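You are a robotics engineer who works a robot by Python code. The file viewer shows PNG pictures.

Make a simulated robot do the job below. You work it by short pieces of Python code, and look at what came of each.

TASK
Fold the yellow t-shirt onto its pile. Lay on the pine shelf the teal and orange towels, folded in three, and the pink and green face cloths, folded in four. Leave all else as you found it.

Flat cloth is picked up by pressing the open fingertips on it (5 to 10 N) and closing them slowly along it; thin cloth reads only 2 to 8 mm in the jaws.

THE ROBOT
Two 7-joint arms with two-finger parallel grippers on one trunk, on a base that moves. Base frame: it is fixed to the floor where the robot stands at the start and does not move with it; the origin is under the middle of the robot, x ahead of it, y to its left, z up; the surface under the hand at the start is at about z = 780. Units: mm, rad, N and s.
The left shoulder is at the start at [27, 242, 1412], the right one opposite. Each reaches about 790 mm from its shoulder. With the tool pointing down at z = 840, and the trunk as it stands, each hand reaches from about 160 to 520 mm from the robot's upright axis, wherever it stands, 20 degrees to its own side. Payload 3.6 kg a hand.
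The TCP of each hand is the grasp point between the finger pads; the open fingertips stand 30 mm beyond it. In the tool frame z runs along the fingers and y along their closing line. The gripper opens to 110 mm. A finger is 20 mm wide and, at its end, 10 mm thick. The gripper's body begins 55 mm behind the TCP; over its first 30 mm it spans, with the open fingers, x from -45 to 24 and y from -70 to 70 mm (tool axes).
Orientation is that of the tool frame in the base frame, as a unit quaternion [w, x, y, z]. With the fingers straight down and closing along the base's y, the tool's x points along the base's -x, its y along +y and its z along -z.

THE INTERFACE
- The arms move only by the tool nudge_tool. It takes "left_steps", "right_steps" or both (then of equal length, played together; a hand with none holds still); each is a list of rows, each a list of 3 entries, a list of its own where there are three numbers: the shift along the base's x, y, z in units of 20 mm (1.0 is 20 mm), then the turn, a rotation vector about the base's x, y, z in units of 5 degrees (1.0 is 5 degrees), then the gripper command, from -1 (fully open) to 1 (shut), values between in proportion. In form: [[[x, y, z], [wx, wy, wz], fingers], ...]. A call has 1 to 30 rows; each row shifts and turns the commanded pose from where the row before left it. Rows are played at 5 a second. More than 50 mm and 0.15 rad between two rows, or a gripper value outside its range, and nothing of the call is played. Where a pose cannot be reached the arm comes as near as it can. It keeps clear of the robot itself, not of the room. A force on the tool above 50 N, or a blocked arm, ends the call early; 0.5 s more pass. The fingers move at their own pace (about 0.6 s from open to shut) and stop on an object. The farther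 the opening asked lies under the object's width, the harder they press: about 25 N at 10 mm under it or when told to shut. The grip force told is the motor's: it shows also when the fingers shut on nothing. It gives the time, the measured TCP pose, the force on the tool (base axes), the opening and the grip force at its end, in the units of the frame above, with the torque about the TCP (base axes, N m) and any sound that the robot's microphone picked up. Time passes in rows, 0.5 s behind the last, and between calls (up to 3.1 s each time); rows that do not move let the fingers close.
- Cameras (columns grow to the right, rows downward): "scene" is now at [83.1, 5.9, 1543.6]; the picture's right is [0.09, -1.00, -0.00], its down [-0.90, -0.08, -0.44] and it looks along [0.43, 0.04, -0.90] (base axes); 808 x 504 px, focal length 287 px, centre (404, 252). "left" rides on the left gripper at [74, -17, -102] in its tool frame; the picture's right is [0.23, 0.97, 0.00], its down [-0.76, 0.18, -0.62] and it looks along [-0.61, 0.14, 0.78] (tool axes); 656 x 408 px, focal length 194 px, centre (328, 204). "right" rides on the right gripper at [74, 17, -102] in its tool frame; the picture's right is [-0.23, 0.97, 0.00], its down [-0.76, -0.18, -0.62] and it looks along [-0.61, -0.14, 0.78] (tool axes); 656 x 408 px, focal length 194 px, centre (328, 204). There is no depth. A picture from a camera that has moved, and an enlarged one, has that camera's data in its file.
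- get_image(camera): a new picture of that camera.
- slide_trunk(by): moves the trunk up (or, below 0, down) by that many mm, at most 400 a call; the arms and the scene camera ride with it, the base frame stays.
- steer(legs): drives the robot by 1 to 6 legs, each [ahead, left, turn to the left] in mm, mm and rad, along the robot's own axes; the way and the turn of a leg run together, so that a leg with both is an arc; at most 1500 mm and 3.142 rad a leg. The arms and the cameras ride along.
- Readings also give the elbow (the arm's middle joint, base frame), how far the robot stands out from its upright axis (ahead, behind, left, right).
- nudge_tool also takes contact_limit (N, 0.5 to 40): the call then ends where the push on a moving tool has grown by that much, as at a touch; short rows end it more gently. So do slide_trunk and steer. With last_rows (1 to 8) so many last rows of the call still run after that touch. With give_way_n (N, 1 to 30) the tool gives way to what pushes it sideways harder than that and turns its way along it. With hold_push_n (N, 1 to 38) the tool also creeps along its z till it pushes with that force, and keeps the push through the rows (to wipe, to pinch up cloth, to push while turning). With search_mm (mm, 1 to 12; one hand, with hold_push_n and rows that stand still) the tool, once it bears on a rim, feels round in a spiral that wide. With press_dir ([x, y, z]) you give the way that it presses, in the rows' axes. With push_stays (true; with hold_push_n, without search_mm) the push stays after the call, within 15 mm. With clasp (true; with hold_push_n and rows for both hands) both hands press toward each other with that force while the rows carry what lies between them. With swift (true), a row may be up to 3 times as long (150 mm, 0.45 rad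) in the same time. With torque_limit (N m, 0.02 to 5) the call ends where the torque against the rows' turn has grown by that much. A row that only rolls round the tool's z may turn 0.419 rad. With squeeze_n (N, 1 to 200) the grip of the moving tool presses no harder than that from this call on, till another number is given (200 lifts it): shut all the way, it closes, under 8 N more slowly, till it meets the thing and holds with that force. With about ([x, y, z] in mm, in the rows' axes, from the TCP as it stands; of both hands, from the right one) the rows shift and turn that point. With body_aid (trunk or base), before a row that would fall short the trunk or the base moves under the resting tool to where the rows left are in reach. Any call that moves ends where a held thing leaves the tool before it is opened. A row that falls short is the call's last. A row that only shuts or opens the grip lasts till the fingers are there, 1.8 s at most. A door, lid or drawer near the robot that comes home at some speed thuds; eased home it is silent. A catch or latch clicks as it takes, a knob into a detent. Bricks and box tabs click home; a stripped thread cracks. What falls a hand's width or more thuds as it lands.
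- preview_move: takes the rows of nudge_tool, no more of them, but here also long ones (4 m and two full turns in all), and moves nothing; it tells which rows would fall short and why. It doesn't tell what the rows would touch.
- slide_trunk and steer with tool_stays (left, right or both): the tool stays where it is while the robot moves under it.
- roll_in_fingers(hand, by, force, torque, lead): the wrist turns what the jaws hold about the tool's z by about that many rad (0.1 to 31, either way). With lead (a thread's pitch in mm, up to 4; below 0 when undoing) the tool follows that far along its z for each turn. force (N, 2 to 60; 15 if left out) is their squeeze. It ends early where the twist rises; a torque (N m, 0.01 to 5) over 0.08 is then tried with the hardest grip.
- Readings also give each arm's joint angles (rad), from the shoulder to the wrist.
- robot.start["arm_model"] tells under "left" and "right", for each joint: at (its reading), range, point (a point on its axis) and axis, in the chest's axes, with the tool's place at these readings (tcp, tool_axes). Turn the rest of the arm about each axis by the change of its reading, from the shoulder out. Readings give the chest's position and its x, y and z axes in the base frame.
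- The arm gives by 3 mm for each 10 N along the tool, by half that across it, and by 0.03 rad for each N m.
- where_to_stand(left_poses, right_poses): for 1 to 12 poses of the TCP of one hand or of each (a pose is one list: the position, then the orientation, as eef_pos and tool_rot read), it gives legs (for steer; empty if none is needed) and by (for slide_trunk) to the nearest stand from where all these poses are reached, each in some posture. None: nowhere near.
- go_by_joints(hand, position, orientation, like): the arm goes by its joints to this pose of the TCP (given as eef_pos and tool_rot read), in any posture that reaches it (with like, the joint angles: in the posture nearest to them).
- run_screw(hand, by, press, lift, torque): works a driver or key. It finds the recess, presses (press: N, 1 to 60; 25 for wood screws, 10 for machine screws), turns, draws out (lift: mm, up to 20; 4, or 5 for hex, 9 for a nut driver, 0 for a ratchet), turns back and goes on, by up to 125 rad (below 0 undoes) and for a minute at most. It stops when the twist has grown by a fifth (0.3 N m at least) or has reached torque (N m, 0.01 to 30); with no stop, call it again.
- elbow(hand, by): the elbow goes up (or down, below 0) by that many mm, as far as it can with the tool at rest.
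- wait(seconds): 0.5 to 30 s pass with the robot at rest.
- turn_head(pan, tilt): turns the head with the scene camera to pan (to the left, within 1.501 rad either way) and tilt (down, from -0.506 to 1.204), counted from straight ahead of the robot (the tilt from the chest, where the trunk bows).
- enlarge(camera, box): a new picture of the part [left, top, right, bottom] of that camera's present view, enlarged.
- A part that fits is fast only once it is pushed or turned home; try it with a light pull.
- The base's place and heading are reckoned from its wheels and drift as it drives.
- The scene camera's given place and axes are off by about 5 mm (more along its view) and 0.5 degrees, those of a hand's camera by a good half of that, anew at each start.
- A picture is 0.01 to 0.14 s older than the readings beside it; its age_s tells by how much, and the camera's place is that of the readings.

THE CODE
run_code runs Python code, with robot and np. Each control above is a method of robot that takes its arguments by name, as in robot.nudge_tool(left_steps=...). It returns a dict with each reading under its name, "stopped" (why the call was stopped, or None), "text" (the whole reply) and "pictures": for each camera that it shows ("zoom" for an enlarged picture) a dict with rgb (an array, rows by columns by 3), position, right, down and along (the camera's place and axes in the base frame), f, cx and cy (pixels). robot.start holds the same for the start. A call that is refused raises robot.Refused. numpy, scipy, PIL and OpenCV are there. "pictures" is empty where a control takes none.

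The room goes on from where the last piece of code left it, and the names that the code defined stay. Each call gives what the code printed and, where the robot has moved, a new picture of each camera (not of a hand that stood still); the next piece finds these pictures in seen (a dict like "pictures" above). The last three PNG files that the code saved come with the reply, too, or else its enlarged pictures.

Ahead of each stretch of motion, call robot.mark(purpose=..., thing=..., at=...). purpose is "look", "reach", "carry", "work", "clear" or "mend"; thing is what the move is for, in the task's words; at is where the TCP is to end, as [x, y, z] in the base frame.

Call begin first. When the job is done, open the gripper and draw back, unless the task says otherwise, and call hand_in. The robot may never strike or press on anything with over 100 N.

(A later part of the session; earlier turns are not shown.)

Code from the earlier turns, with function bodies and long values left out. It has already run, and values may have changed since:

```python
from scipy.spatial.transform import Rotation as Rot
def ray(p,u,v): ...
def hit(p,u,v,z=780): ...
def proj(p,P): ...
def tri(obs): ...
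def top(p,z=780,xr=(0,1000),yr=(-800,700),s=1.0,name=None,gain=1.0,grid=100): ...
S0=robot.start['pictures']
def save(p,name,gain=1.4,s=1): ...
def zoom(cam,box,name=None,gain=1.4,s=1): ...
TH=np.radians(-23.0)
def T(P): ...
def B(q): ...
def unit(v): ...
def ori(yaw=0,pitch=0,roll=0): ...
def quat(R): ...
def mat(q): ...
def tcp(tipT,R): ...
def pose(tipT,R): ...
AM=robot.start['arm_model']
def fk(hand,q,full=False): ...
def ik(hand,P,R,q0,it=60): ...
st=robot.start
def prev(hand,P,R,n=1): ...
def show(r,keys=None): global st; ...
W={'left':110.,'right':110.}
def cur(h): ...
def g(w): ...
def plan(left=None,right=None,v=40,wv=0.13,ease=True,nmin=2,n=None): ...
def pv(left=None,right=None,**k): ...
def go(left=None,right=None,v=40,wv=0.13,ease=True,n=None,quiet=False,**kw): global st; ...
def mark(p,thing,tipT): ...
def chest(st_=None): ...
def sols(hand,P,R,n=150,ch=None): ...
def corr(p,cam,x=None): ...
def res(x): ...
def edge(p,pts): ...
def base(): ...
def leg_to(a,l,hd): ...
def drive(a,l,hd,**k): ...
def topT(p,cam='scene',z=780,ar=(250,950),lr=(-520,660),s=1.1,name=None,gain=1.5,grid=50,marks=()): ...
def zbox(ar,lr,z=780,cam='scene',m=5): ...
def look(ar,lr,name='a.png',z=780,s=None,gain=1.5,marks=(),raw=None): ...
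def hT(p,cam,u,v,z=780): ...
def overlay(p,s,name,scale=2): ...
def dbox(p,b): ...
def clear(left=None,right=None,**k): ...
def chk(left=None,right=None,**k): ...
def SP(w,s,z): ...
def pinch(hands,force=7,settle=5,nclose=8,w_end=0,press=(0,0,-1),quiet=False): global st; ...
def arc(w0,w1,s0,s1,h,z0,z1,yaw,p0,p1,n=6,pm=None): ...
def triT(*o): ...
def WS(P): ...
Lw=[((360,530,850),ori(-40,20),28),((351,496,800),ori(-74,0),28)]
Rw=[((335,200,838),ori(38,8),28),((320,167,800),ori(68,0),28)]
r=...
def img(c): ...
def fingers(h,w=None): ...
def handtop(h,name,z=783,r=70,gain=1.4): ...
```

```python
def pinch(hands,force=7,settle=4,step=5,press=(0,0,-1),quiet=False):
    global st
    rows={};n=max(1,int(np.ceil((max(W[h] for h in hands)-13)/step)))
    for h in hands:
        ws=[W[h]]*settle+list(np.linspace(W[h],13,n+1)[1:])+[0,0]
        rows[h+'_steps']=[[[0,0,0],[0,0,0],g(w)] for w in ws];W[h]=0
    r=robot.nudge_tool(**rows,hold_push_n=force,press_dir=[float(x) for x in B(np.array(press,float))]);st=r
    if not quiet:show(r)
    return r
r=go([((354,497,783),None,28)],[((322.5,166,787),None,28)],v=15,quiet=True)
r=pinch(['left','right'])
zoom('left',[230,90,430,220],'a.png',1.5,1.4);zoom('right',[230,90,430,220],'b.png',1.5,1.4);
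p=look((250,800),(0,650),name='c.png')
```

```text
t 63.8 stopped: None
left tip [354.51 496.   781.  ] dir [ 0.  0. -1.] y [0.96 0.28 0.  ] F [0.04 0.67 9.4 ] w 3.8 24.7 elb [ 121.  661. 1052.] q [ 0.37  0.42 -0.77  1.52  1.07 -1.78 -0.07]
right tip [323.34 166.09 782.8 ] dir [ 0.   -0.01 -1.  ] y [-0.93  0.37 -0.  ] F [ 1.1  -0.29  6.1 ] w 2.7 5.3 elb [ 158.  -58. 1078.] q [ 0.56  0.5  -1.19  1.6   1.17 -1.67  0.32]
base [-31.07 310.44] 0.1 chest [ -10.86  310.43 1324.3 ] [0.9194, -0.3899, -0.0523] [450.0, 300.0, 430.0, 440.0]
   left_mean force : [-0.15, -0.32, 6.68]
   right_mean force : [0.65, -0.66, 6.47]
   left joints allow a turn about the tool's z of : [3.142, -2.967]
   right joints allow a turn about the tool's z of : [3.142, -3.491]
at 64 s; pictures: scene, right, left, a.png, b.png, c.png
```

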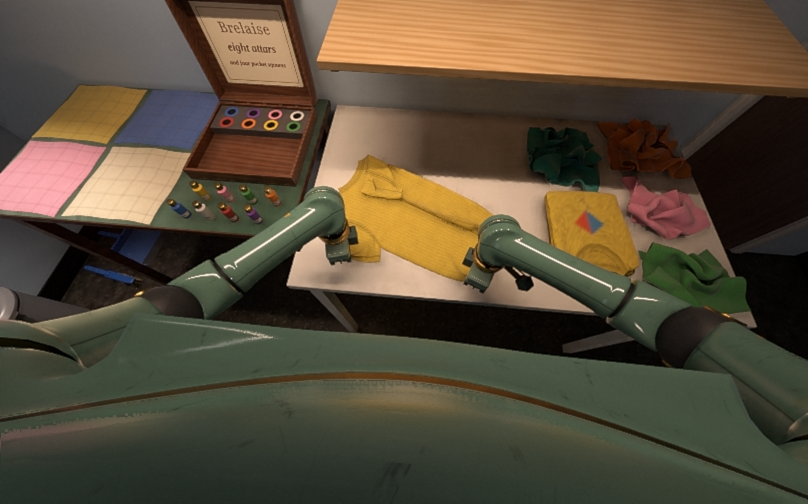

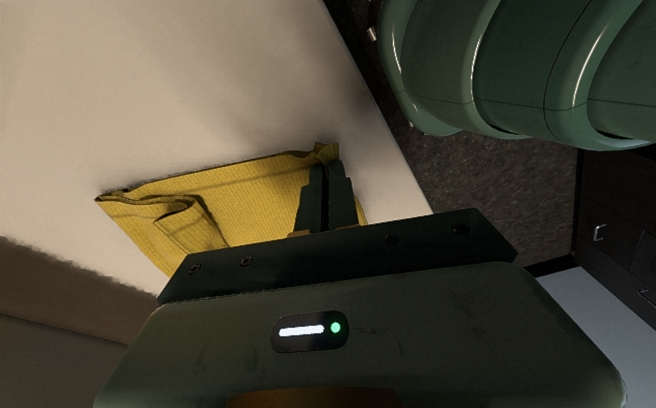

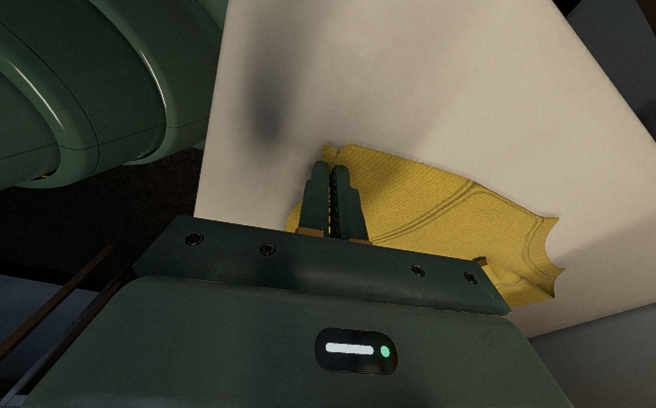

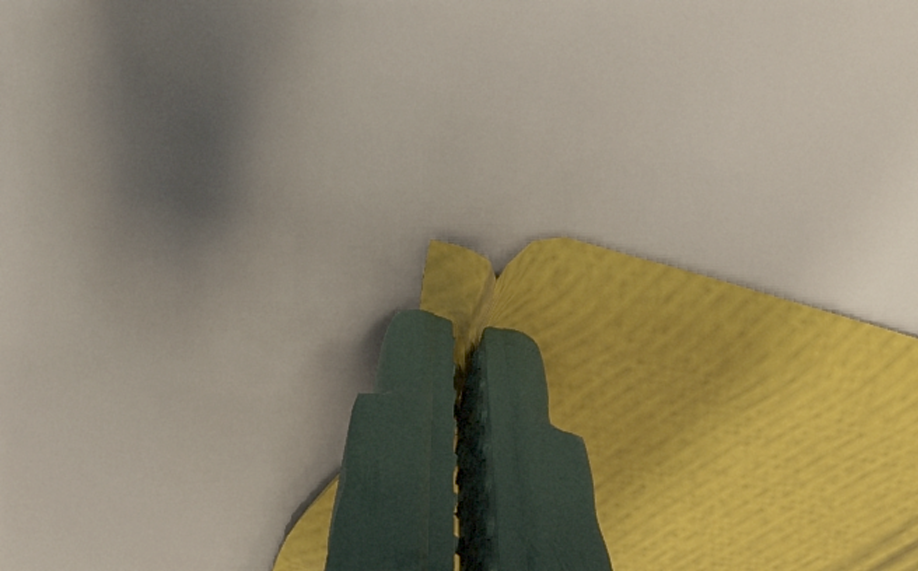

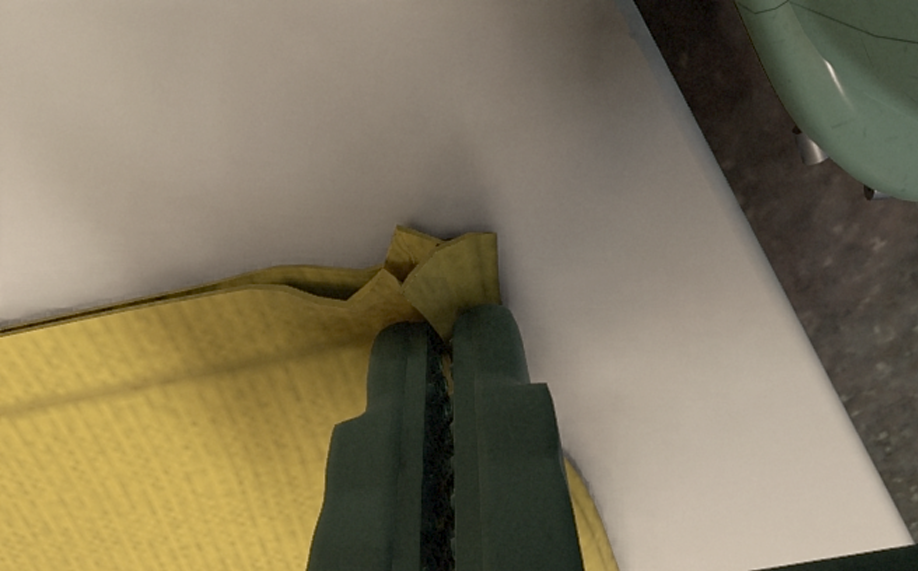

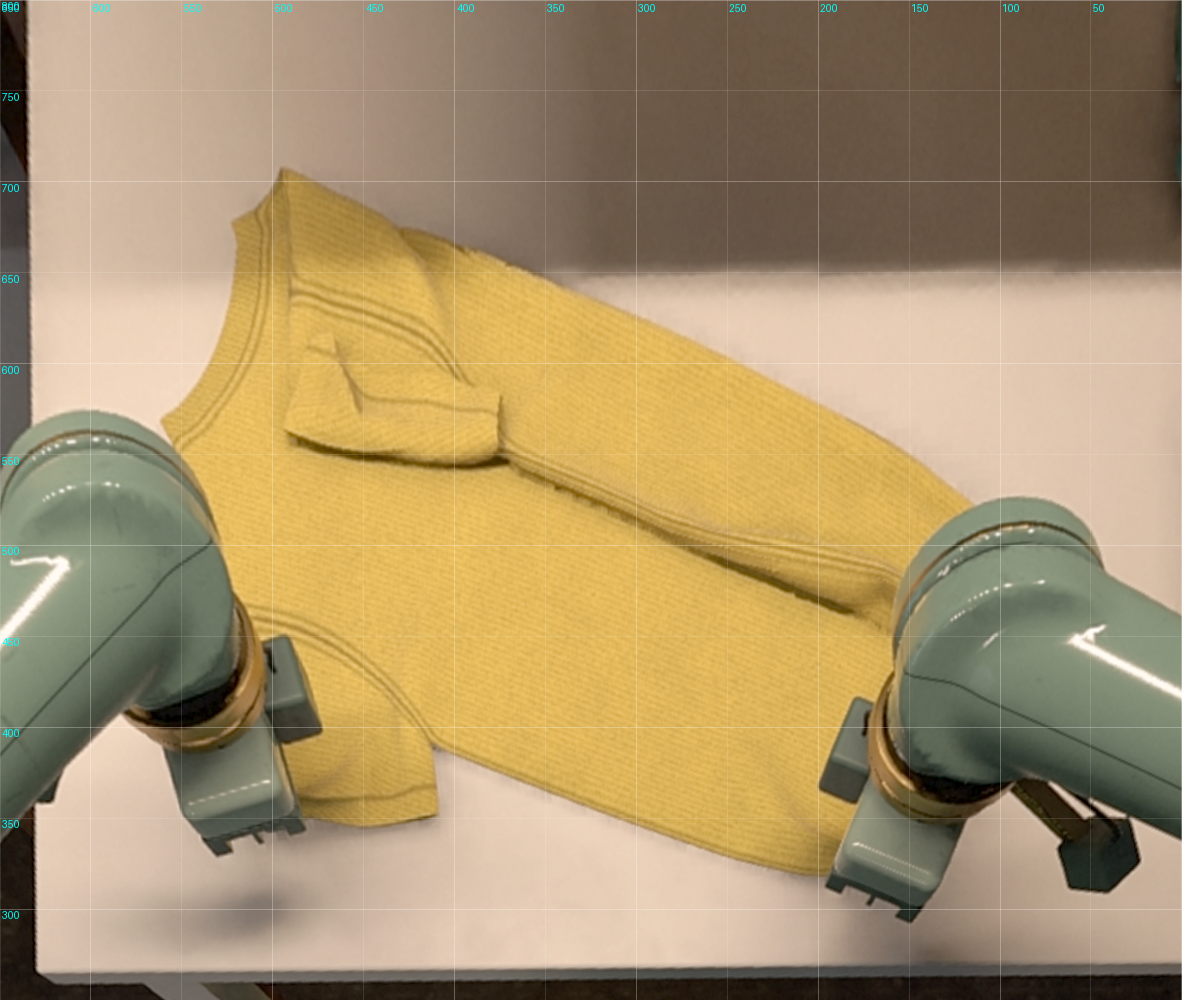

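```python
Lw=[((335,497,793),ori(-72,0),None),((262,486,796),ori(-63,0),None),((196,466,796),ori(-53,0),None)]
Rw=[((319,165,795),ori(70,0),None),((304,157,797),ori(79,0),None),((290,150,797),ori(89,0),None)]
if chk(Lw,Rw,v=25):
    mark('work','yellow t-shirt',Lw[-1][0]);r=go(Lw,Rw,v=25)
    p=look((200,700),(0,650),name='c.png')
```

```text
left {'ikerr': 0} q [-0.03  0.5  -0.79  2.02  0.91 -1.94  0.58]
right {'ikerr': 0} q [ 0.55  0.62 -1.25  1.78  1.18 -1.67  0.04]
8 rows; every row is in reach
t 65.9 stopped: None
left tip [195.59 466.35 793.4 ] dir [-0. -0. -1.] y [ 0.8  0.6 -0. ] F [0.41 0.06 0.3 ] w 3.6 25.2 elb [   5.  684. 1039.] q [-0.03  0.5  -0.79  2.01  0.9  -1.92  0.58]
right tip [289.41 150.1  793.5 ] dir [-0.    0.01 -1.  ] y [-1.    0.02  0.  ] F [-0.08  0.18  0.5 ] w 2.6 4.9 elb [ 145.  -89. 1090.] q [ 0.55  0.62 -1.25  1.77  1.17 -1.66  0.04]
base [-31.07 310.44] 0.1 chest [ -10.18  310.62 1324.3 ] [0.9193, -0.39, -0.0528] [380.0, 300.0, 450.0, 470.0]
   left joints allow a turn about the tool's z of : [4.014, -2.094]
   right joints allow a turn about the tool's z of : [3.665, -3.142]
at 66 s; pictures: scene, right, left, c.png
```

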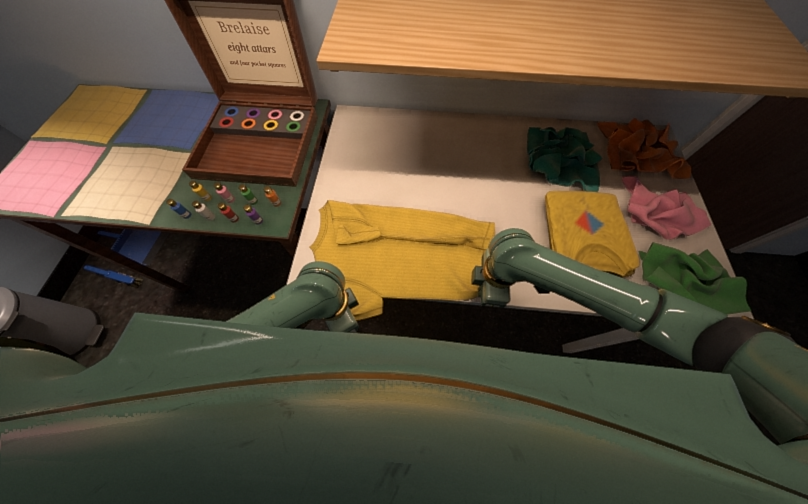

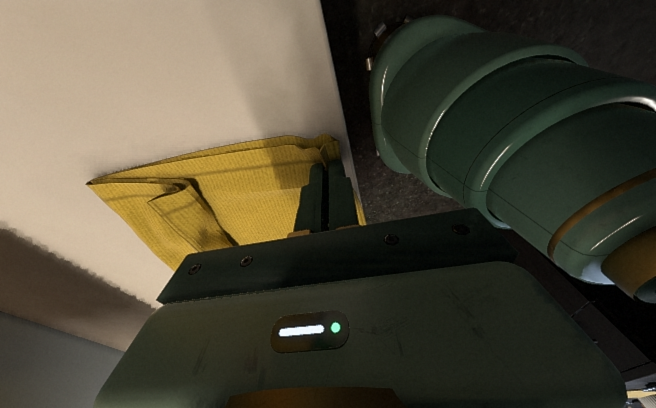

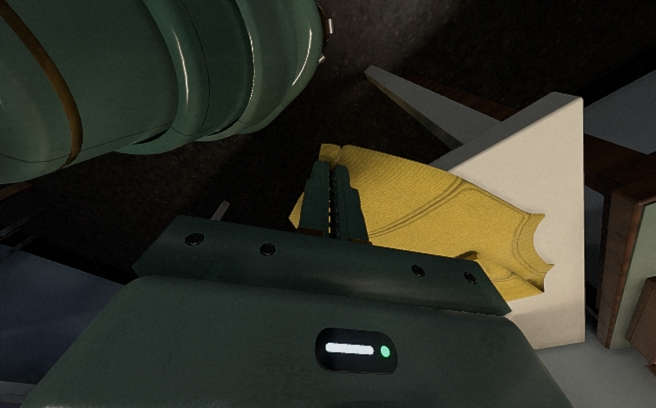

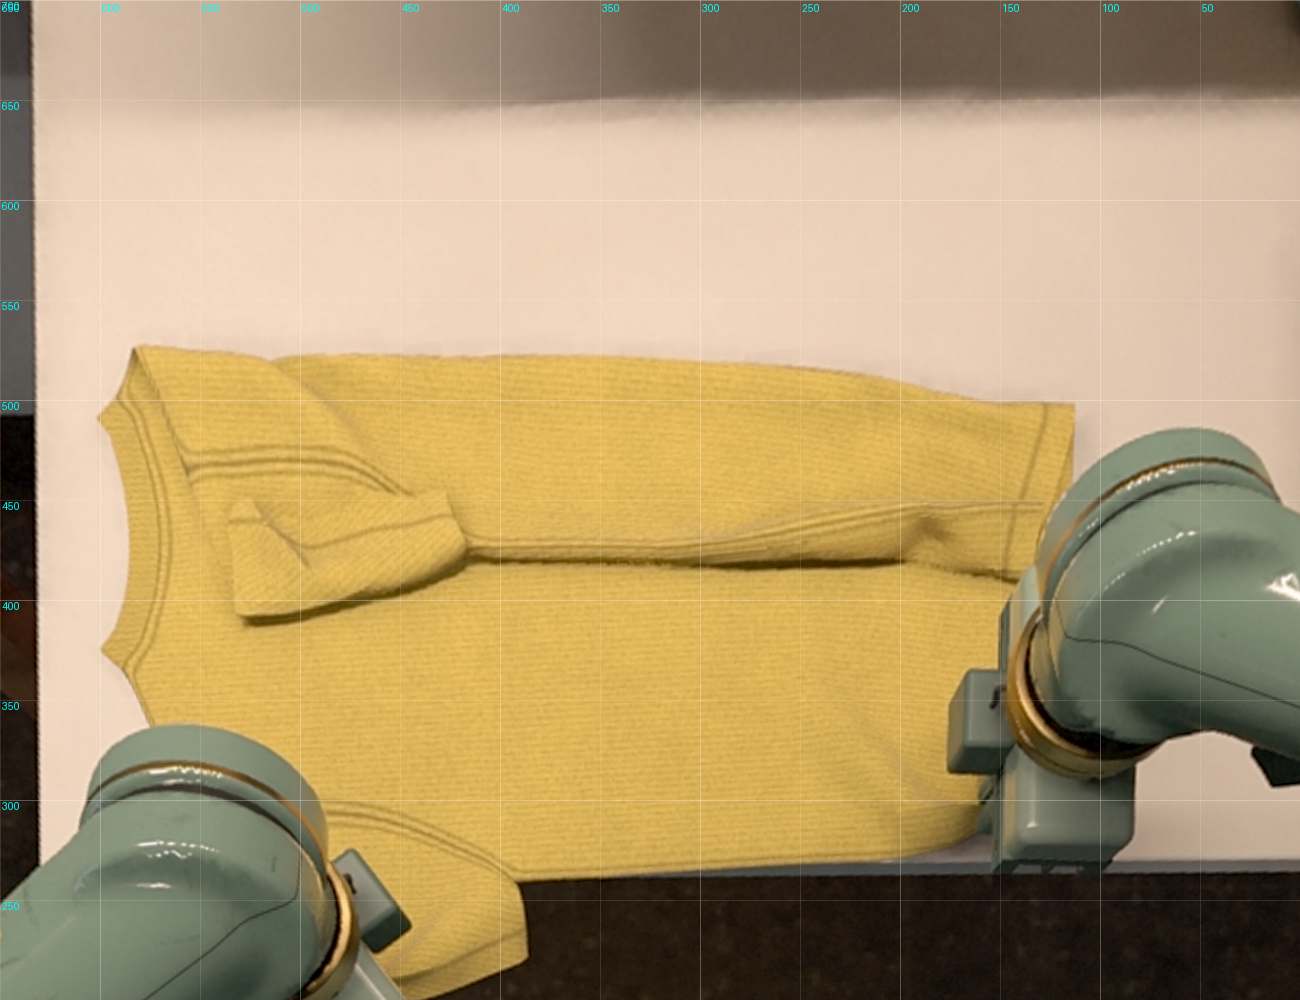

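```python
def arcT(p0,p1,h,o0,o1,n=6):
    p0=np.array(p0,float);p1=np.array(p1,float);out=[]
    for i in range(1,n+1):
        t=i/n;f=(1-np.cos(np.pi*t))/2;p=p0+(p1-p0)*f;p[2]=p0[2]+(p1[2]-p0[2])*t+h*np.sin(np.pi*t)
        out.append((p,ori(*(np.array(o0)+(np.array(o1)-np.array(o0))*t)),None))
    return out
Lw=arcT((196,466,795),(448,466,808),105,(-53,0,0),(-122,0,0));Rw=arcT((290,150,795),(366,150,797),30,(89,0,0),(90,0,0))
if chk(Lw,Rw,v=28):
    mark('work','yellow t-shirt',Lw[-1][0]);r=go(Lw,Rw,v=28)
    p=look((200,700),(0,650),name='c.png')
```

```text
left {'ikerr': 0} q [ 0.64  0.22 -0.76  1.15  1.1  -1.79 -1.02]
right {'ikerr': 0} q [ 0.67  0.51 -1.2   1.51  1.26 -1.63 -0.16]
15 rows; every row is in reach
t 69.4 stopped: None
left tip [447.88 466.32 807.3 ] dir [ 0.    0.01 -1.  ] y [ 0.85 -0.53 -0.  ] F [ 0.12 -0.28  0.4 ] w 3.5 25.5 elb [ 198.  604. 1079.] q [ 0.64  0.23 -0.78  1.15  1.11 -1.79 -1.01]
right tip [366.36 149.93 797.1 ] dir [ 0. -0. -1.] y [-1.  0. -0.] F [0.11 0.26 0.5 ] w 2.6 5.0 elb [ 183.  -59. 1097.] q [ 0.67  0.51 -1.2   1.51  1.25 -1.63 -0.15]
base [-31.07 310.44] 0.1 chest [  -9.99  310.69 1324.7 ] [0.9193, -0.3899, -0.0528] [540.0, 300.0, 370.0, 440.0]
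   left joints allow a turn about the tool's z of : [2.094, -3.84]
   right joints allow a turn about the tool's z of : [3.665, -2.967]
at 70 s; pictures: scene, right, left, c.png
```

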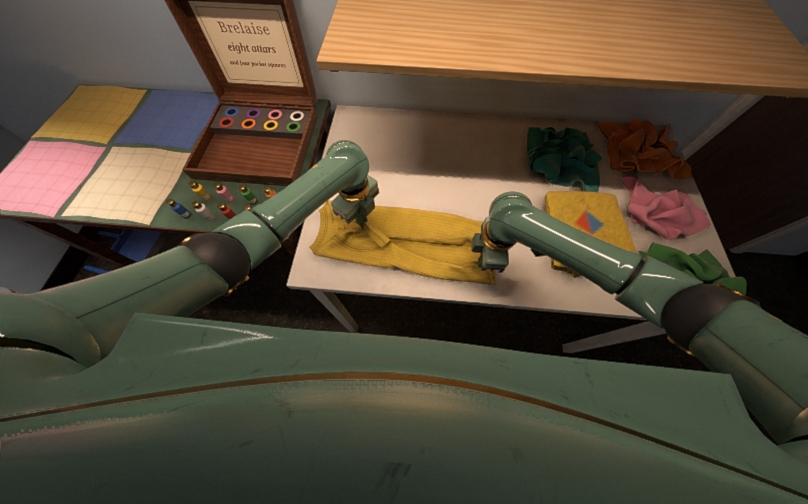

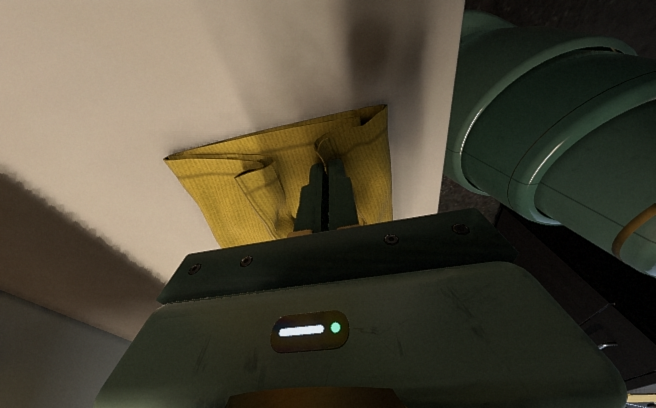

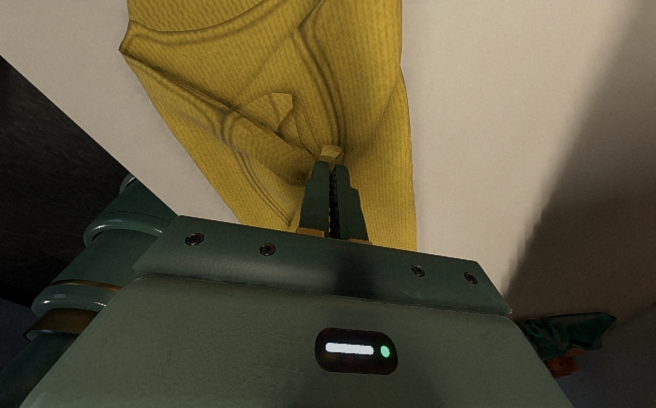

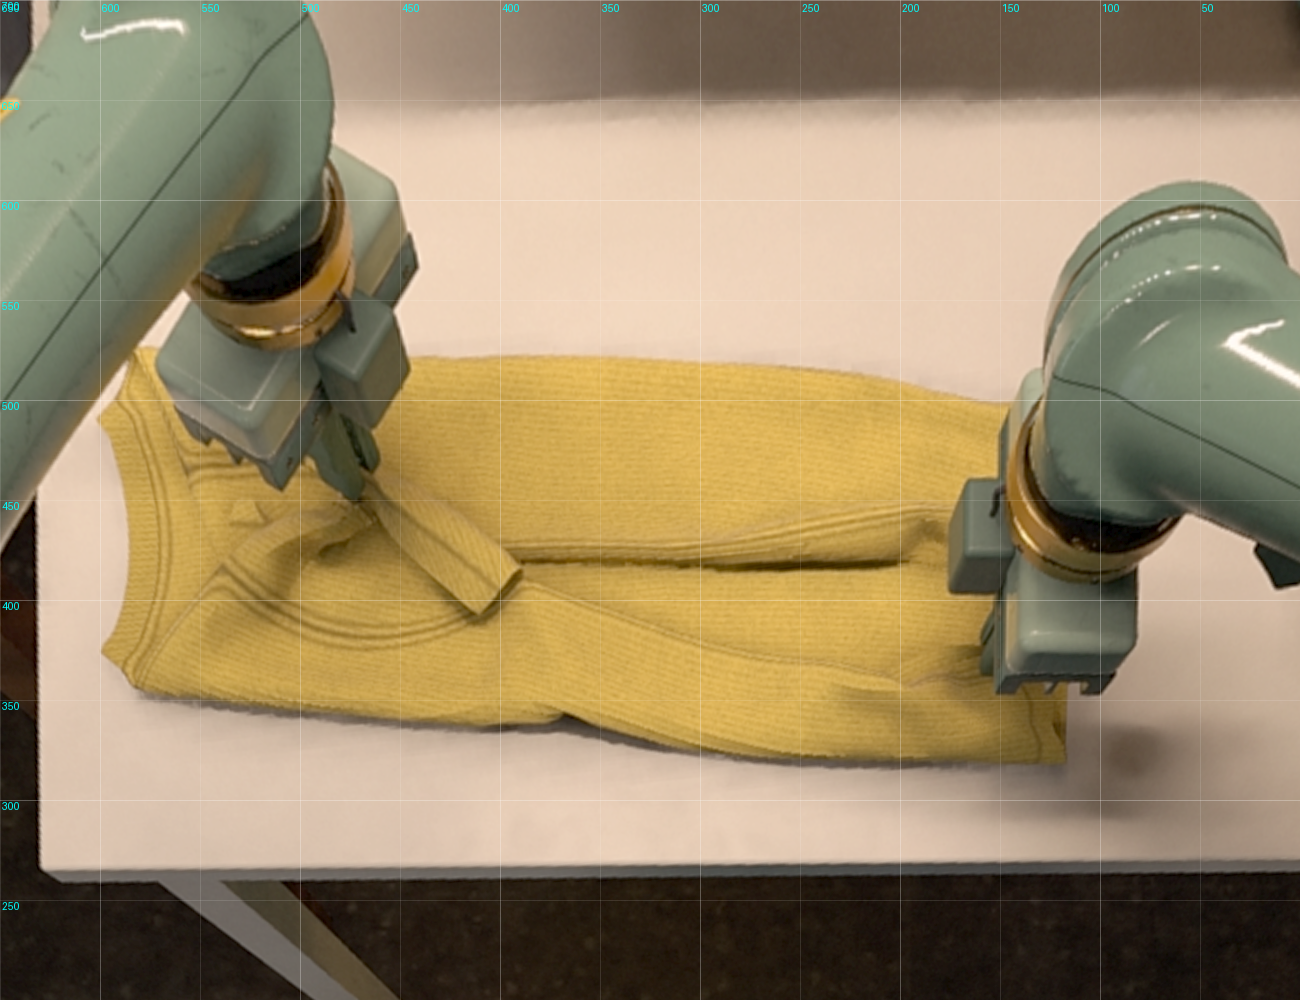

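```python
Lw=[((448,466,806),None,0),((450,465,805),None,22),((470,452,808),None,24),((470,452,870),ori(-100,0,0),30)]
Rw=[((396,149,799),None,0),((398,149,797),None,22),((420,149,800),None,24),((425,140,865),ori(70,0),30)]
r=go(Lw[:1],Rw[:1],v=15,quiet=True)
mark('clear','yellow t-shirt',Lw[-1][0])
r=go(Lw[1:2],Rw[1:2],n=2,quiet=True)
r=go(Lw[2:],Rw[2:],v=20)
p=look((200,700),(0,650),name='c.png')
```

```text
t 73.4 stopped: None
left tip [470.53 453.01 869.6 ] dir [ 0. -0. -1.] y [ 0.99 -0.17  0.  ] F [ 0.13 -0.05  0.4 ] w 28.5 0.1 elb [ 215.  590. 1090.] q [ 0.7   0.18 -0.67  1.22  1.19 -2.04 -0.52]
right tip [424.67 139.89 864.6 ] dir [-0.01  0.   -1.  ] y [-0.94  0.34  0.01] F [0.46 0.2  0.5 ] w 28.7 0.1 elb [ 215.  -56. 1124.] q [ 0.81  0.49 -1.11  1.47  1.45 -1.82  0.17]
base [-31.07 310.44] 0.1 chest [  -9.77  310.68 1324.7 ] [0.9193, -0.3899, -0.053] [560.0, 300.0, 360.0, 440.0]
   left joints allow a turn about the tool's z of : [2.443, -3.491]
   right joints allow a turn about the tool's z of : [2.793, -3.142]
at 73 s; pictures: scene, right, left, c.png
```

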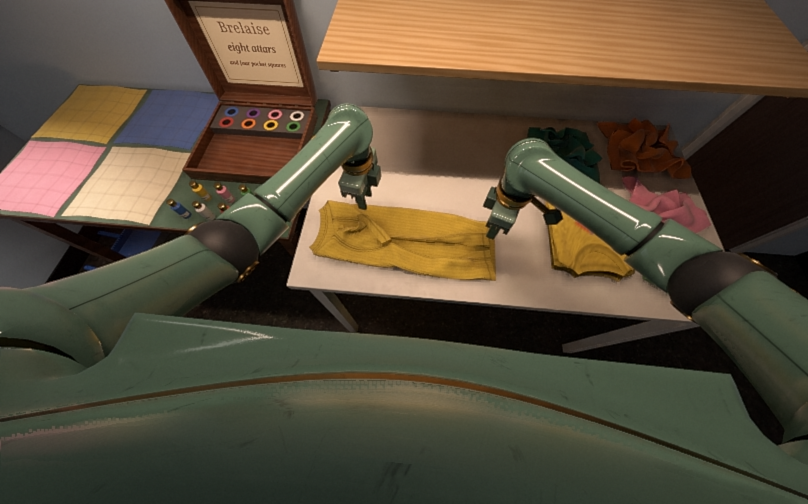

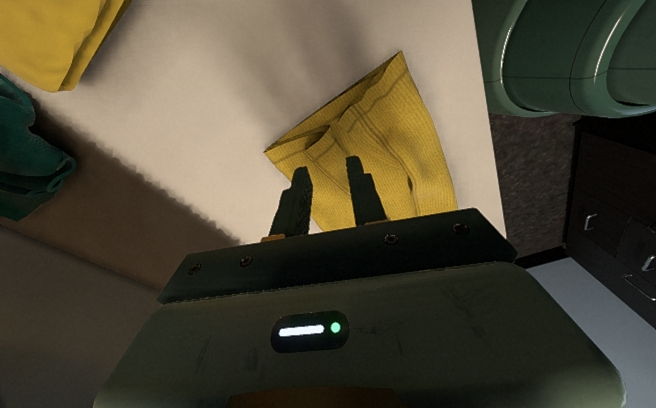

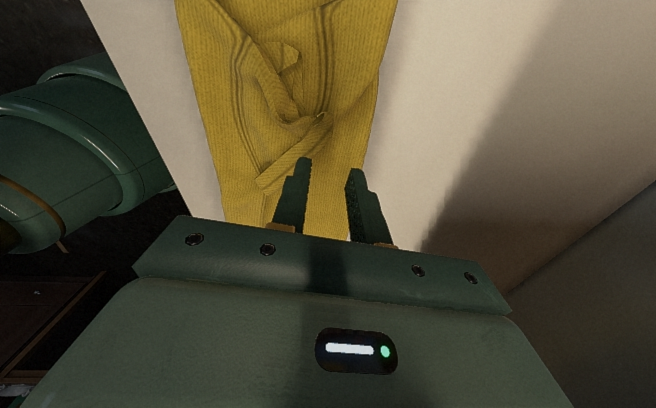

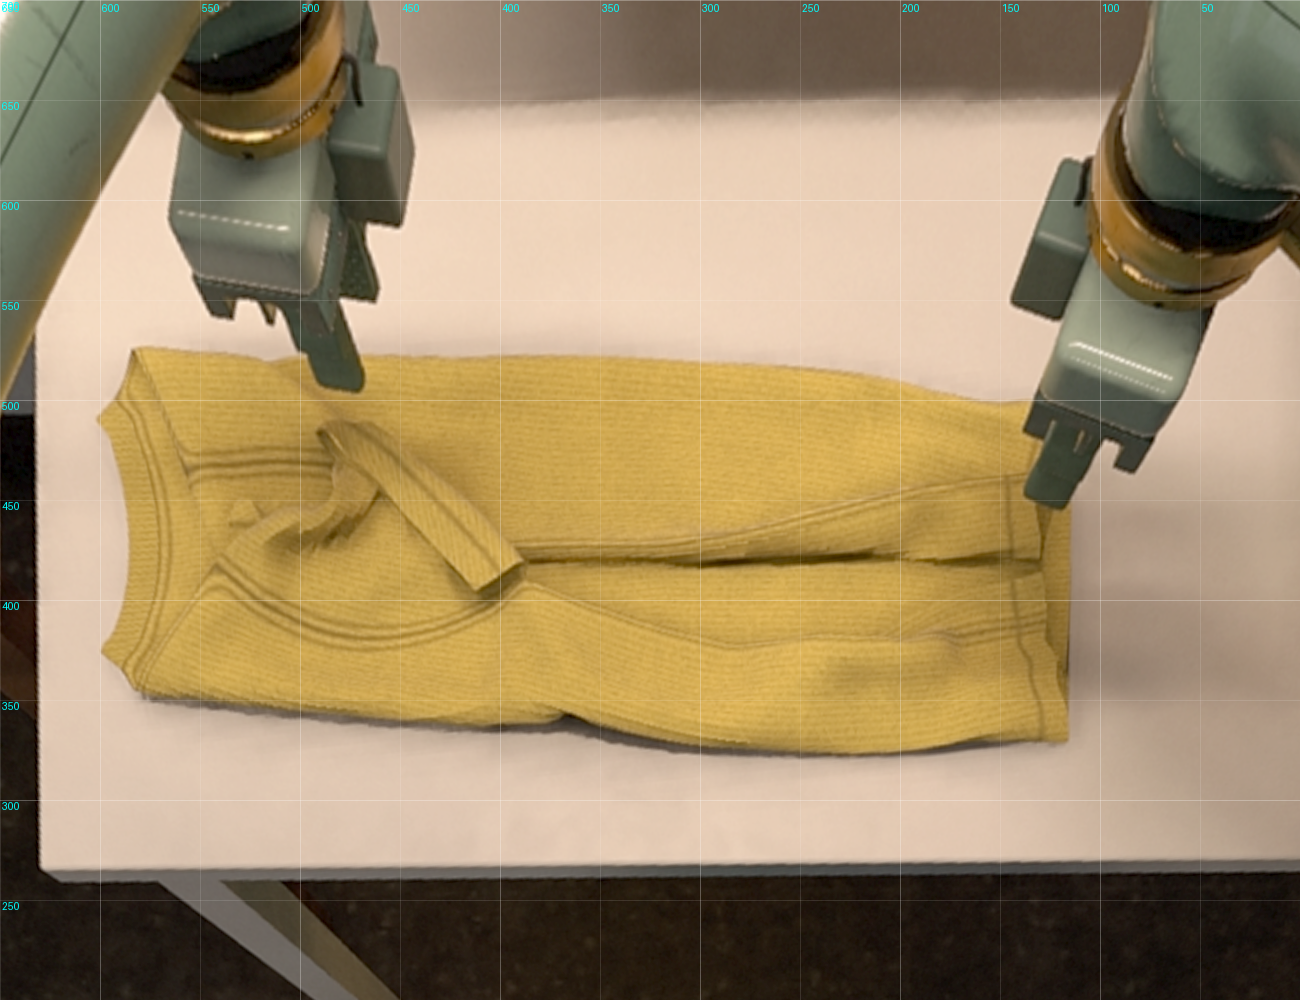

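```python
CZ=[1100,1185,1324,1403,1412,1650];CX=[85,55,21,10.5,9.5,0];CP=[0.225,0.1496,0.053,0.0234,0.0208,0.0]
def chest_at(a,l,hd,z):
    Rz=Rot.from_euler('z',np.radians(hd)+TH).as_matrix()
    return B(np.array([a,l,z],float))+Rz@[np.interp(z,CZ,CX),0,0],Rz@Rot.from_euler('y',np.arcsin(np.interp(z,CZ,CP))).as_matrix()
def wristd(h,tip,R,ch):
    c,A=ch;return np.linalg.norm(B(np.array(tip,float))-220*R[:,2]-(c+A@np.array(AM[h]['point'][1])))
def segd(a,b,c,d):
    P=np.linspace(a,b,8);Q=np.linspace(c,d,8);return np.linalg.norm(P[:,None]-Q[None],axis=-1).min()
def sim(stand,paths,q0=None,verbose=True):
    ch=chest_at(*stand);c,A=ch;K=len(next(iter(paths.values())));res={};geo={}
    for h,wp in paths.items():
        q=np.array(q0[h] if q0 else [0.5,0.4,-0.8,1.6,0.9,-1.7,0.6]);Q=[];E=[];G=[]
        for w in wp:
            P=tcp(np.array(w[0],float),w[1]);q,e,er=ik(h,A.T@(P-c),A.T@w[1],q,60);Q.append(q);E.append(e+er*200)
            pts=fk(h,q,True)[2];G.append([T(c+A@pts[i]) for i in(1,3,5)]+[np.array(w[0],float)-50*T(w[1][:,2])])
        res[h]=(np.array(Q),np.array(E));geo[h]=np.array(G)
        if verbose:print(h,'err',round(max(E)),'q min',np.min(Q,0),'max',np.max(Q,0),'wd',[round(wristd(h,w[0],w[1],ch)) for w in wp],'elbz',geo[h][:,1,2].min().round())
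    if len(paths)==2 and verbose:
        L,R_=geo['left'],geo['right'];print('arm gap',[round(min(segd(L[k,i],L[k,i+1],R_[k,j],R_[k,j+1]) for i in range(3) for j in range(3))) for k in range(K)])
    return res
Lp=[((350,130,783),ori(0,30))]+arcT((350,130,783),(365,555,815),130,(0,30,0),(0,30,0));Rp=[((478,130,783),ori(0,0))]+arcT((478,130,783),(495,555,815),130,(0,0,0),(0,0,0))
best=[]
for a in(0,30,60,90):
  for l in range(100,380,20):
    for hd in range(0,65,5):
      for z in(1220,1260,1324):
        if np.hypot(309-a,576-l)<400:continue
        ch=chest_at(a,l,hd,z);m=max([wristd('left',w[0],w[1],ch) for w in Lp]+[wristd('right',w[0],w[1],ch) for w in Rp]);best.append((round(m),a,l,hd,z))
best.sort()
for z in(1220,1260,1324):print([b for b in best if b[4]==z][:6])
```

```text
[(485, 90, 200, 60, 1220), (488, 90, 220, 55, 1220), (488, 90, 220, 60, 1220), (495, 90, 240, 50, 1220), (498, 60, 200, 60, 1220), (498, 90, 240, 55, 1220)]
[(508, 90, 220, 60, 1260), (510, 90, 200, 60, 1260), (513, 90, 220, 55, 1260), (516, 90, 240, 50, 1260), (517, 90, 240, 55, 1260), (519, 90, 240, 60, 1260)]
[(546, 90, 220, 60, 1324), (554, 90, 240, 55, 1324), (555, 90, 200, 60, 1324), (555, 90, 240, 60, 1324), (558, 90, 220, 55, 1324), (560, 90, 240, 50, 1324)]
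at 73 s; pictures: none, as the robot has not moved
```

```python
q0={h:st[h+'_joint angles'] for h in('left','right')}
for stand in((50,220,50,1260),(50,240,45,1260)):
    print(stand)
    Lp=[((350,130,830),ori(0,30))]+[((350,130,783),ori(0,30))]+arcT((350,130,783),(365,555,815),130,(0,30,0),(0,30,0))+[((350,375,783),ori(0,30)),((350,375,1060),ori(0,40))]
    Rp=[((478,130,830),ori(0,0))]+[((478,130,783),ori(0,0))]+arcT((478,130,783),(495,555,815),130,(0,0,0),(0,0,0))+[((500,375,783),ori(0,0)),((470,375,1060),ori(0,10))]
    o=sim(stand,{'left':Lp,'right':Rp})
print(o['left'][0],o['right'][0])
```

```text
(50, 220, 50, 1260)
left err 27 q min [ 0.12 -0.4  -1.63  1.2   0.14 -2.57  0.33] max [ 0.42  0.09 -0.72  2.25  0.87 -1.47  1.24] wd [505, 528, 479, 421, 381, 383, 417, 456, 445, 312] elbz 950.0
right err 0 q min [-0.69  0.1  -1.41  1.05  1.16 -2.49  1.74] max [ 1.58  1.07  0.23  2.37  2.25 -1.67  3.  ] wd [294, 329, 283, 280, 337, 423, 502, 548, 435, 312] elbz 996.0
arm gap [153, 153, 153, 154, 154, 155, 155, 155, 175, 144]
(50, 240, 45, 1260)
left err 52 q min [ 0.11 -0.4  -1.61  1.15  0.09 -2.6   0.43] max [ 0.35  0.15 -0.71  2.29  0.81 -1.48  1.31] wd [512, 536, 485, 422, 373, 365, 394, 433, 436, 301] elbz 948.0
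right err 0 q min [-0.58  0.04 -1.34  1.03  1.14 -2.52  1.69] max [ 1.52  1.01  0.15  2.34  2.27 -1.71  3.  ] wd [302, 336, 291, 288, 343, 428, 506, 551, 440, 317] elbz 993.0
arm gap [153, 153, 153, 154, 154, 155, 155, 155, 175, 144]
[[ 0.12 -0.4  -1.59  1.31  0.17 -1.69  1.31]
 [ 0.14 -0.4  -1.61  1.15  0.09 -1.5   1.31]
 [ 0.11 -0.4  -1.51  1.47  0.2  -1.78  1.24]
 [ 0.11 -0.33 -1.33  1.79  0.34 -2.02  1.11]
 [ 0.16 -0.24 -1.06  2.    0.54 -2.15  0.94]
 [ 0.26 -0.1  -0.81  2.04  0.74 -2.09  0.77]
 [ 0.34  0.07 -0.71  1.91  0.81 -1.83  0.59]
 [ 0.35  0.15 -0.72  1.73  0.75 -1.54  0.43]
 [ 0.11 -0.04 -1.    1.72  0.3  -1.48  0.65]
 [ 0.2  -0.4  -0.98  2.29  0.77 -2.6   1.04]] [[-0.58  0.91  0.15  2.29  1.35 -1.8   1.81]
 [-0.52  0.81  0.05  2.16  1.2  -1.71  1.69]
 [-0.43  0.94  0.07  2.33  1.45 -1.94  1.97]
 [ 0.14  1.01 -0.34  2.34  1.76 -2.21  2.39]
 [ 0.65  0.77 -0.71  2.13  1.95 -2.46  2.68]
 [ 0.81  0.44 -0.78  1.76  1.83 -2.52  2.64]
 [ 0.82  0.14 -0.68  1.35  1.41 -2.34  2.29]
 [ 0.85  0.04 -0.71  1.03  1.14 -1.98  2.  ]
 [ 0.4   0.47 -0.58  1.7   1.26 -2.09  2.08]
 [ 1.52  0.82 -1.34  2.23  2.27 -2.31  3.  ]]
at 73 s; pictures: none, as the robot has not moved
```

```python
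def wts(L,R_):
    r=robot.where_to_stand(left_poses=[pose(np.array(w[0],float),w[1]) for w in L] if L else None,right_poses=[pose(np.array(w[0],float),w[1]) for w in R_] if R_ else None) if L and R_ else robot.where_to_stand(**{('left' if L else 'right')+'_poses':[pose(np.array(w[0],float),w[1]) for w in (L or R_)]})
    if r.get('legs') is None: print(r['text']);return
    p,h=base();p=p.copy();h=np.radians(h)
    for lg in r['legs']:
        p+=np.array([[np.cos(h),-np.sin(h)],[np.sin(h),np.cos(h)]])@lg[:2];h+=lg[2]
    print('stand',p,np.degrees(h).round(),'z',st['chest position'][2]+(r.get('by') or 0))
for ln,rl in((30,-8),(20,0)):
    Lp=[((350,130,783),ori(0,ln))]+arcT((350,130,783),(365,555,815),130,(0,ln,0),(0,ln,0),n=4)
    Rp=[((478,130,783),ori(180,rl))]+arcT((478,130,783),(495,555,815),130,(180,rl,0),(180,rl,0),n=4)
    wts(Lp,Rp);wts(Lp[:3],Rp[:3]);wts(Lp[2:],Rp[2:])
```

```text
legs: None
by: None
stand [-106.07  310.26] 0.0 z 1024.7
stand [-31.07 310.44] 30.0 z 1124.7
legs: None
by: None
stand [-31.07 310.44] 0.0 z 1024.7
stand [-31.07 310.44] 30.0 z 1024.7
at 73 s; pictures: scene
```

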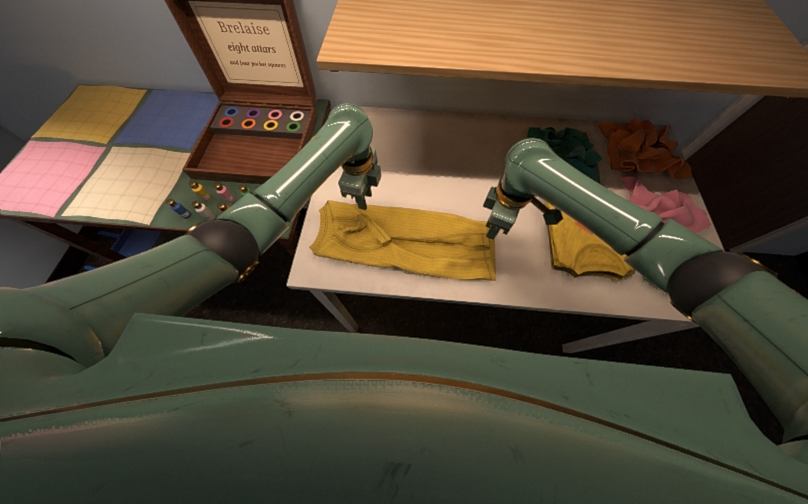

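```python
mark('reach','yellow t-shirt',(350,132,785))
r=drive(-40,125,22)
r=robot.slide_trunk(by=-35);show(r)
Lw=[((352,260,835),ori(-30,22),34),((356,134,803),ori(0,28),34)]
Rw=[((470,134,828),ori(140,-5),34),((474,132,803),ori(180,-8),34)]
chk(Lw,Rw)
p=look((200,700),(0,650),name='c.png')
```

```text
t 75.3 stopped: None
left tip [371.19 441.38 869.2 ] dir [ 0. -0. -1.] y [0.98 0.21 0.  ] F [ 0.22 -0.01  0.5 ] w 28.5 0.0 elb [  83.  473. 1090.] q [ 0.7   0.18 -0.67  1.22  1.19 -2.04 -0.52]
right tip [445.77 134.24 864.4 ] dir [-0.01 -0.   -1.  ] y [-1.   -0.03  0.01] F [-0.03  0.32  0.5 ] w 28.7 0.0 elb [ 324. -126. 1124.] q [ 0.81  0.49 -1.11  1.46  1.45 -1.82  0.17]
base [-42.83 125.98] 22.0 chest [ -21.78  130.9  1324.5 ] [0.9984, -0.0198, -0.053] [560.0, 310.0, 360.0, 440.0]
t 76.4 stopped: None
left tip [371.5  440.25 835.4 ] dir [ 0.  0. -1.] y [0.98 0.21 0.  ] F [ 0.21 -0.24  0.2 ] w 28.5 0.0 elb [  85.  488. 1059.] q [ 0.73  0.23 -0.76  1.26  1.25 -2.01 -0.47]
right tip [445.24 132.93 830.2 ] dir [-0.01 -0.   -1.  ] y [-1.   -0.03  0.01] F [-0.17  0.15  0.2 ] w 28.7 0.1 elb [ 336. -130. 1097.] q [ 0.86  0.52 -1.18  1.5   1.48 -1.78  0.2 ]
base [-42.79 125.89] 22.0 chest [ -15.89  131.87 1290.1 ] [0.9973, -0.0198, -0.0709] [560.0, 310.0, 370.0, 450.0]
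left {'ikerr': 0} q [ 0.23 -0.26 -0.93  1.36  0.13 -1.49  1.03]
right {'ikerr': 0} q [ 0.88  0.52 -1.29  1.43  1.27 -1.57 -1.38]
14 rows; every row is in reach
at 76 s; pictures: scene, right, left, c.png
```

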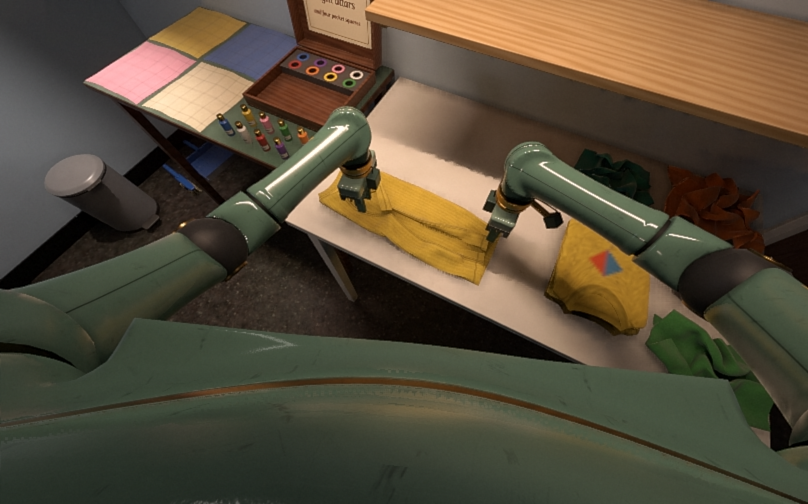

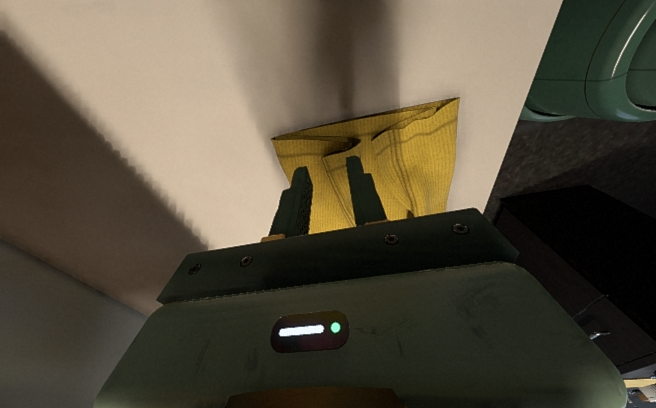

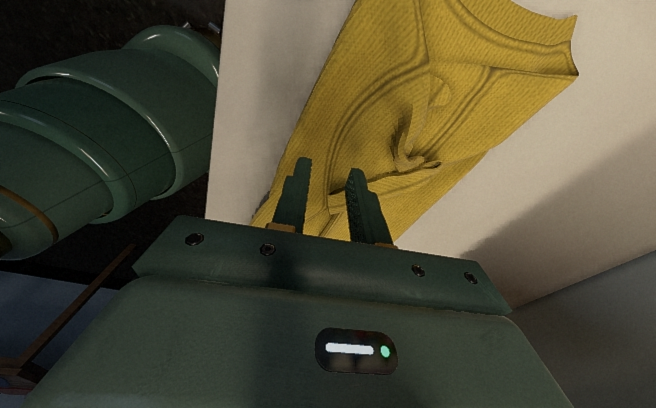

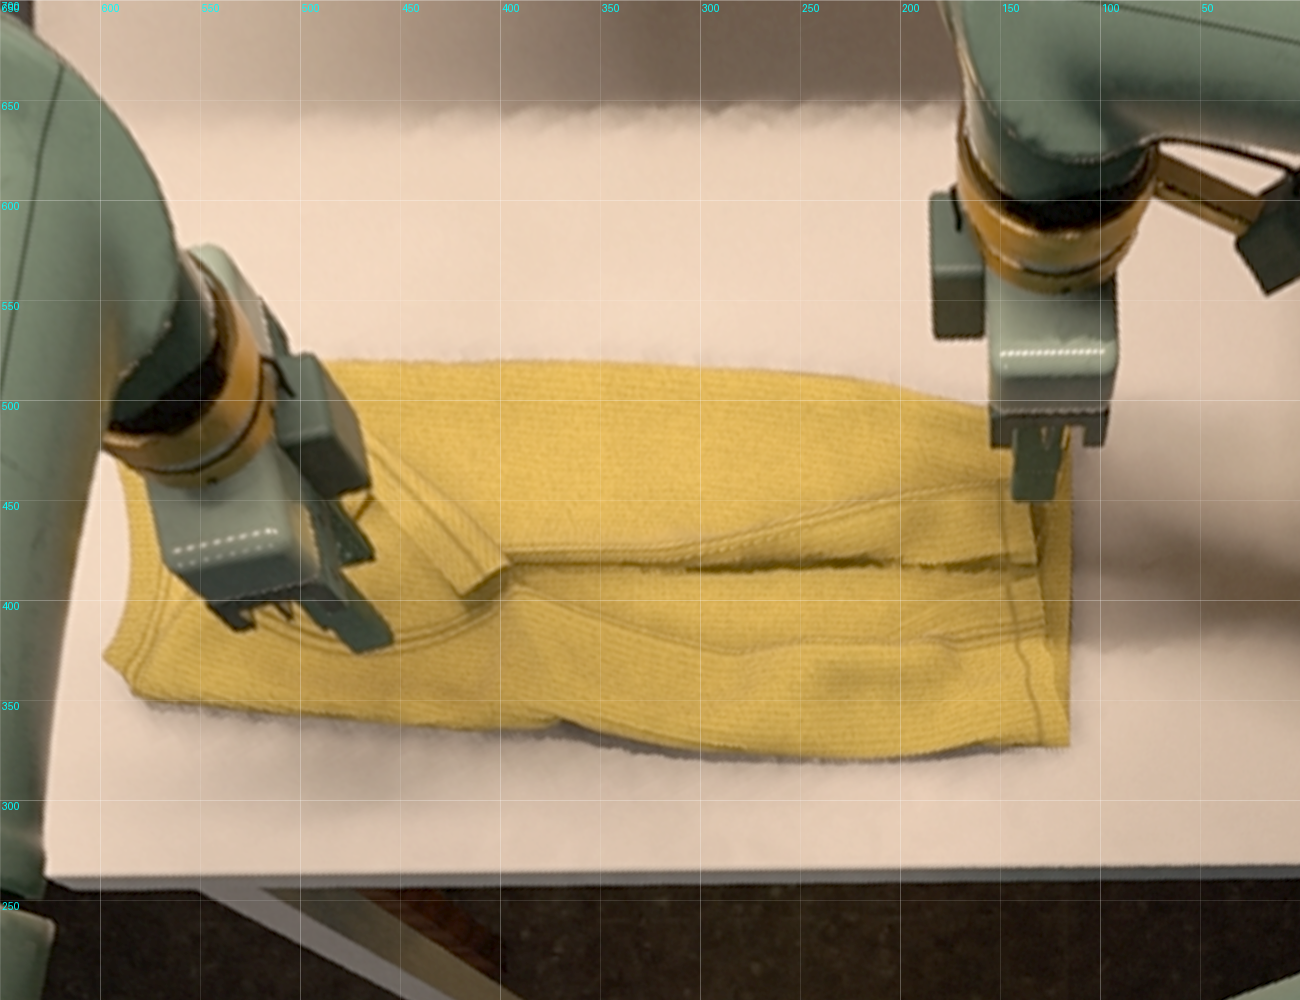

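```python
Lw=[((348,260,835),ori(-30,22),36),((349,142,812),ori(0,28),36),((349,138,792),ori(0,28),36)]
Rw=[((470,136,828),ori(140,-5),36),((476,138,812),ori(180,-8),36),((476,138,793),ori(180,-8),36)]
if chk(Lw,Rw):
    r=go(Lw,Rw,quiet=True)
    r=pinch(['left','right'],step=6)
    zoom('left',[230,90,430,220],'a.png',1.5,1.4);zoom('right',[230,90,430,220],'b.png',1.5,1.4);
```

```text
left {'ikerr': 0} q [ 0.22 -0.23 -0.95  1.36  0.13 -1.46  1.04]
right {'ikerr': 0} q [ 0.88  0.48 -1.3   1.37  1.25 -1.54 -1.41]
15 rows; every row is in reach
t 88.2 stopped: None
left tip [349.6  138.63 785.06] dir [ 0.47 -0.01 -0.88] y [ 0.  1. -0.] F [-0.17  0.15  7.3 ] w 2.3 25.0 elb [  40.  342. 1003.] q [ 0.4  -0.13 -1.19  1.34  0.33 -1.48  1.28]
right tip [476.51 139.32 785.8 ] dir [ 0.14  0.   -0.99] y [-0. -1. -0.] F [-0.18 -0.08  6.3 ] w 3.0 25.0 elb [ 335. -114. 1092.] q [ 0.88  0.47 -1.31  1.35  1.23 -1.51 -1.42]
base [-42.79 125.89] 22.0 chest [ -16.06  132.02 1289.6 ] [0.9973, -0.0198, -0.0708] [550.0, 310.0, 300.0, 430.0]
   left_mean force : [0.07, 0.76, 6.39]
   right_mean force : [0.21, -0.01, 6.29]
   left joints allow a turn about the tool's z of : [5.236, 0.0]
   right joints allow a turn about the tool's z of : [5.061, -1.571]
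at 88 s; pictures: scene, right, left, a.png, b.png
```

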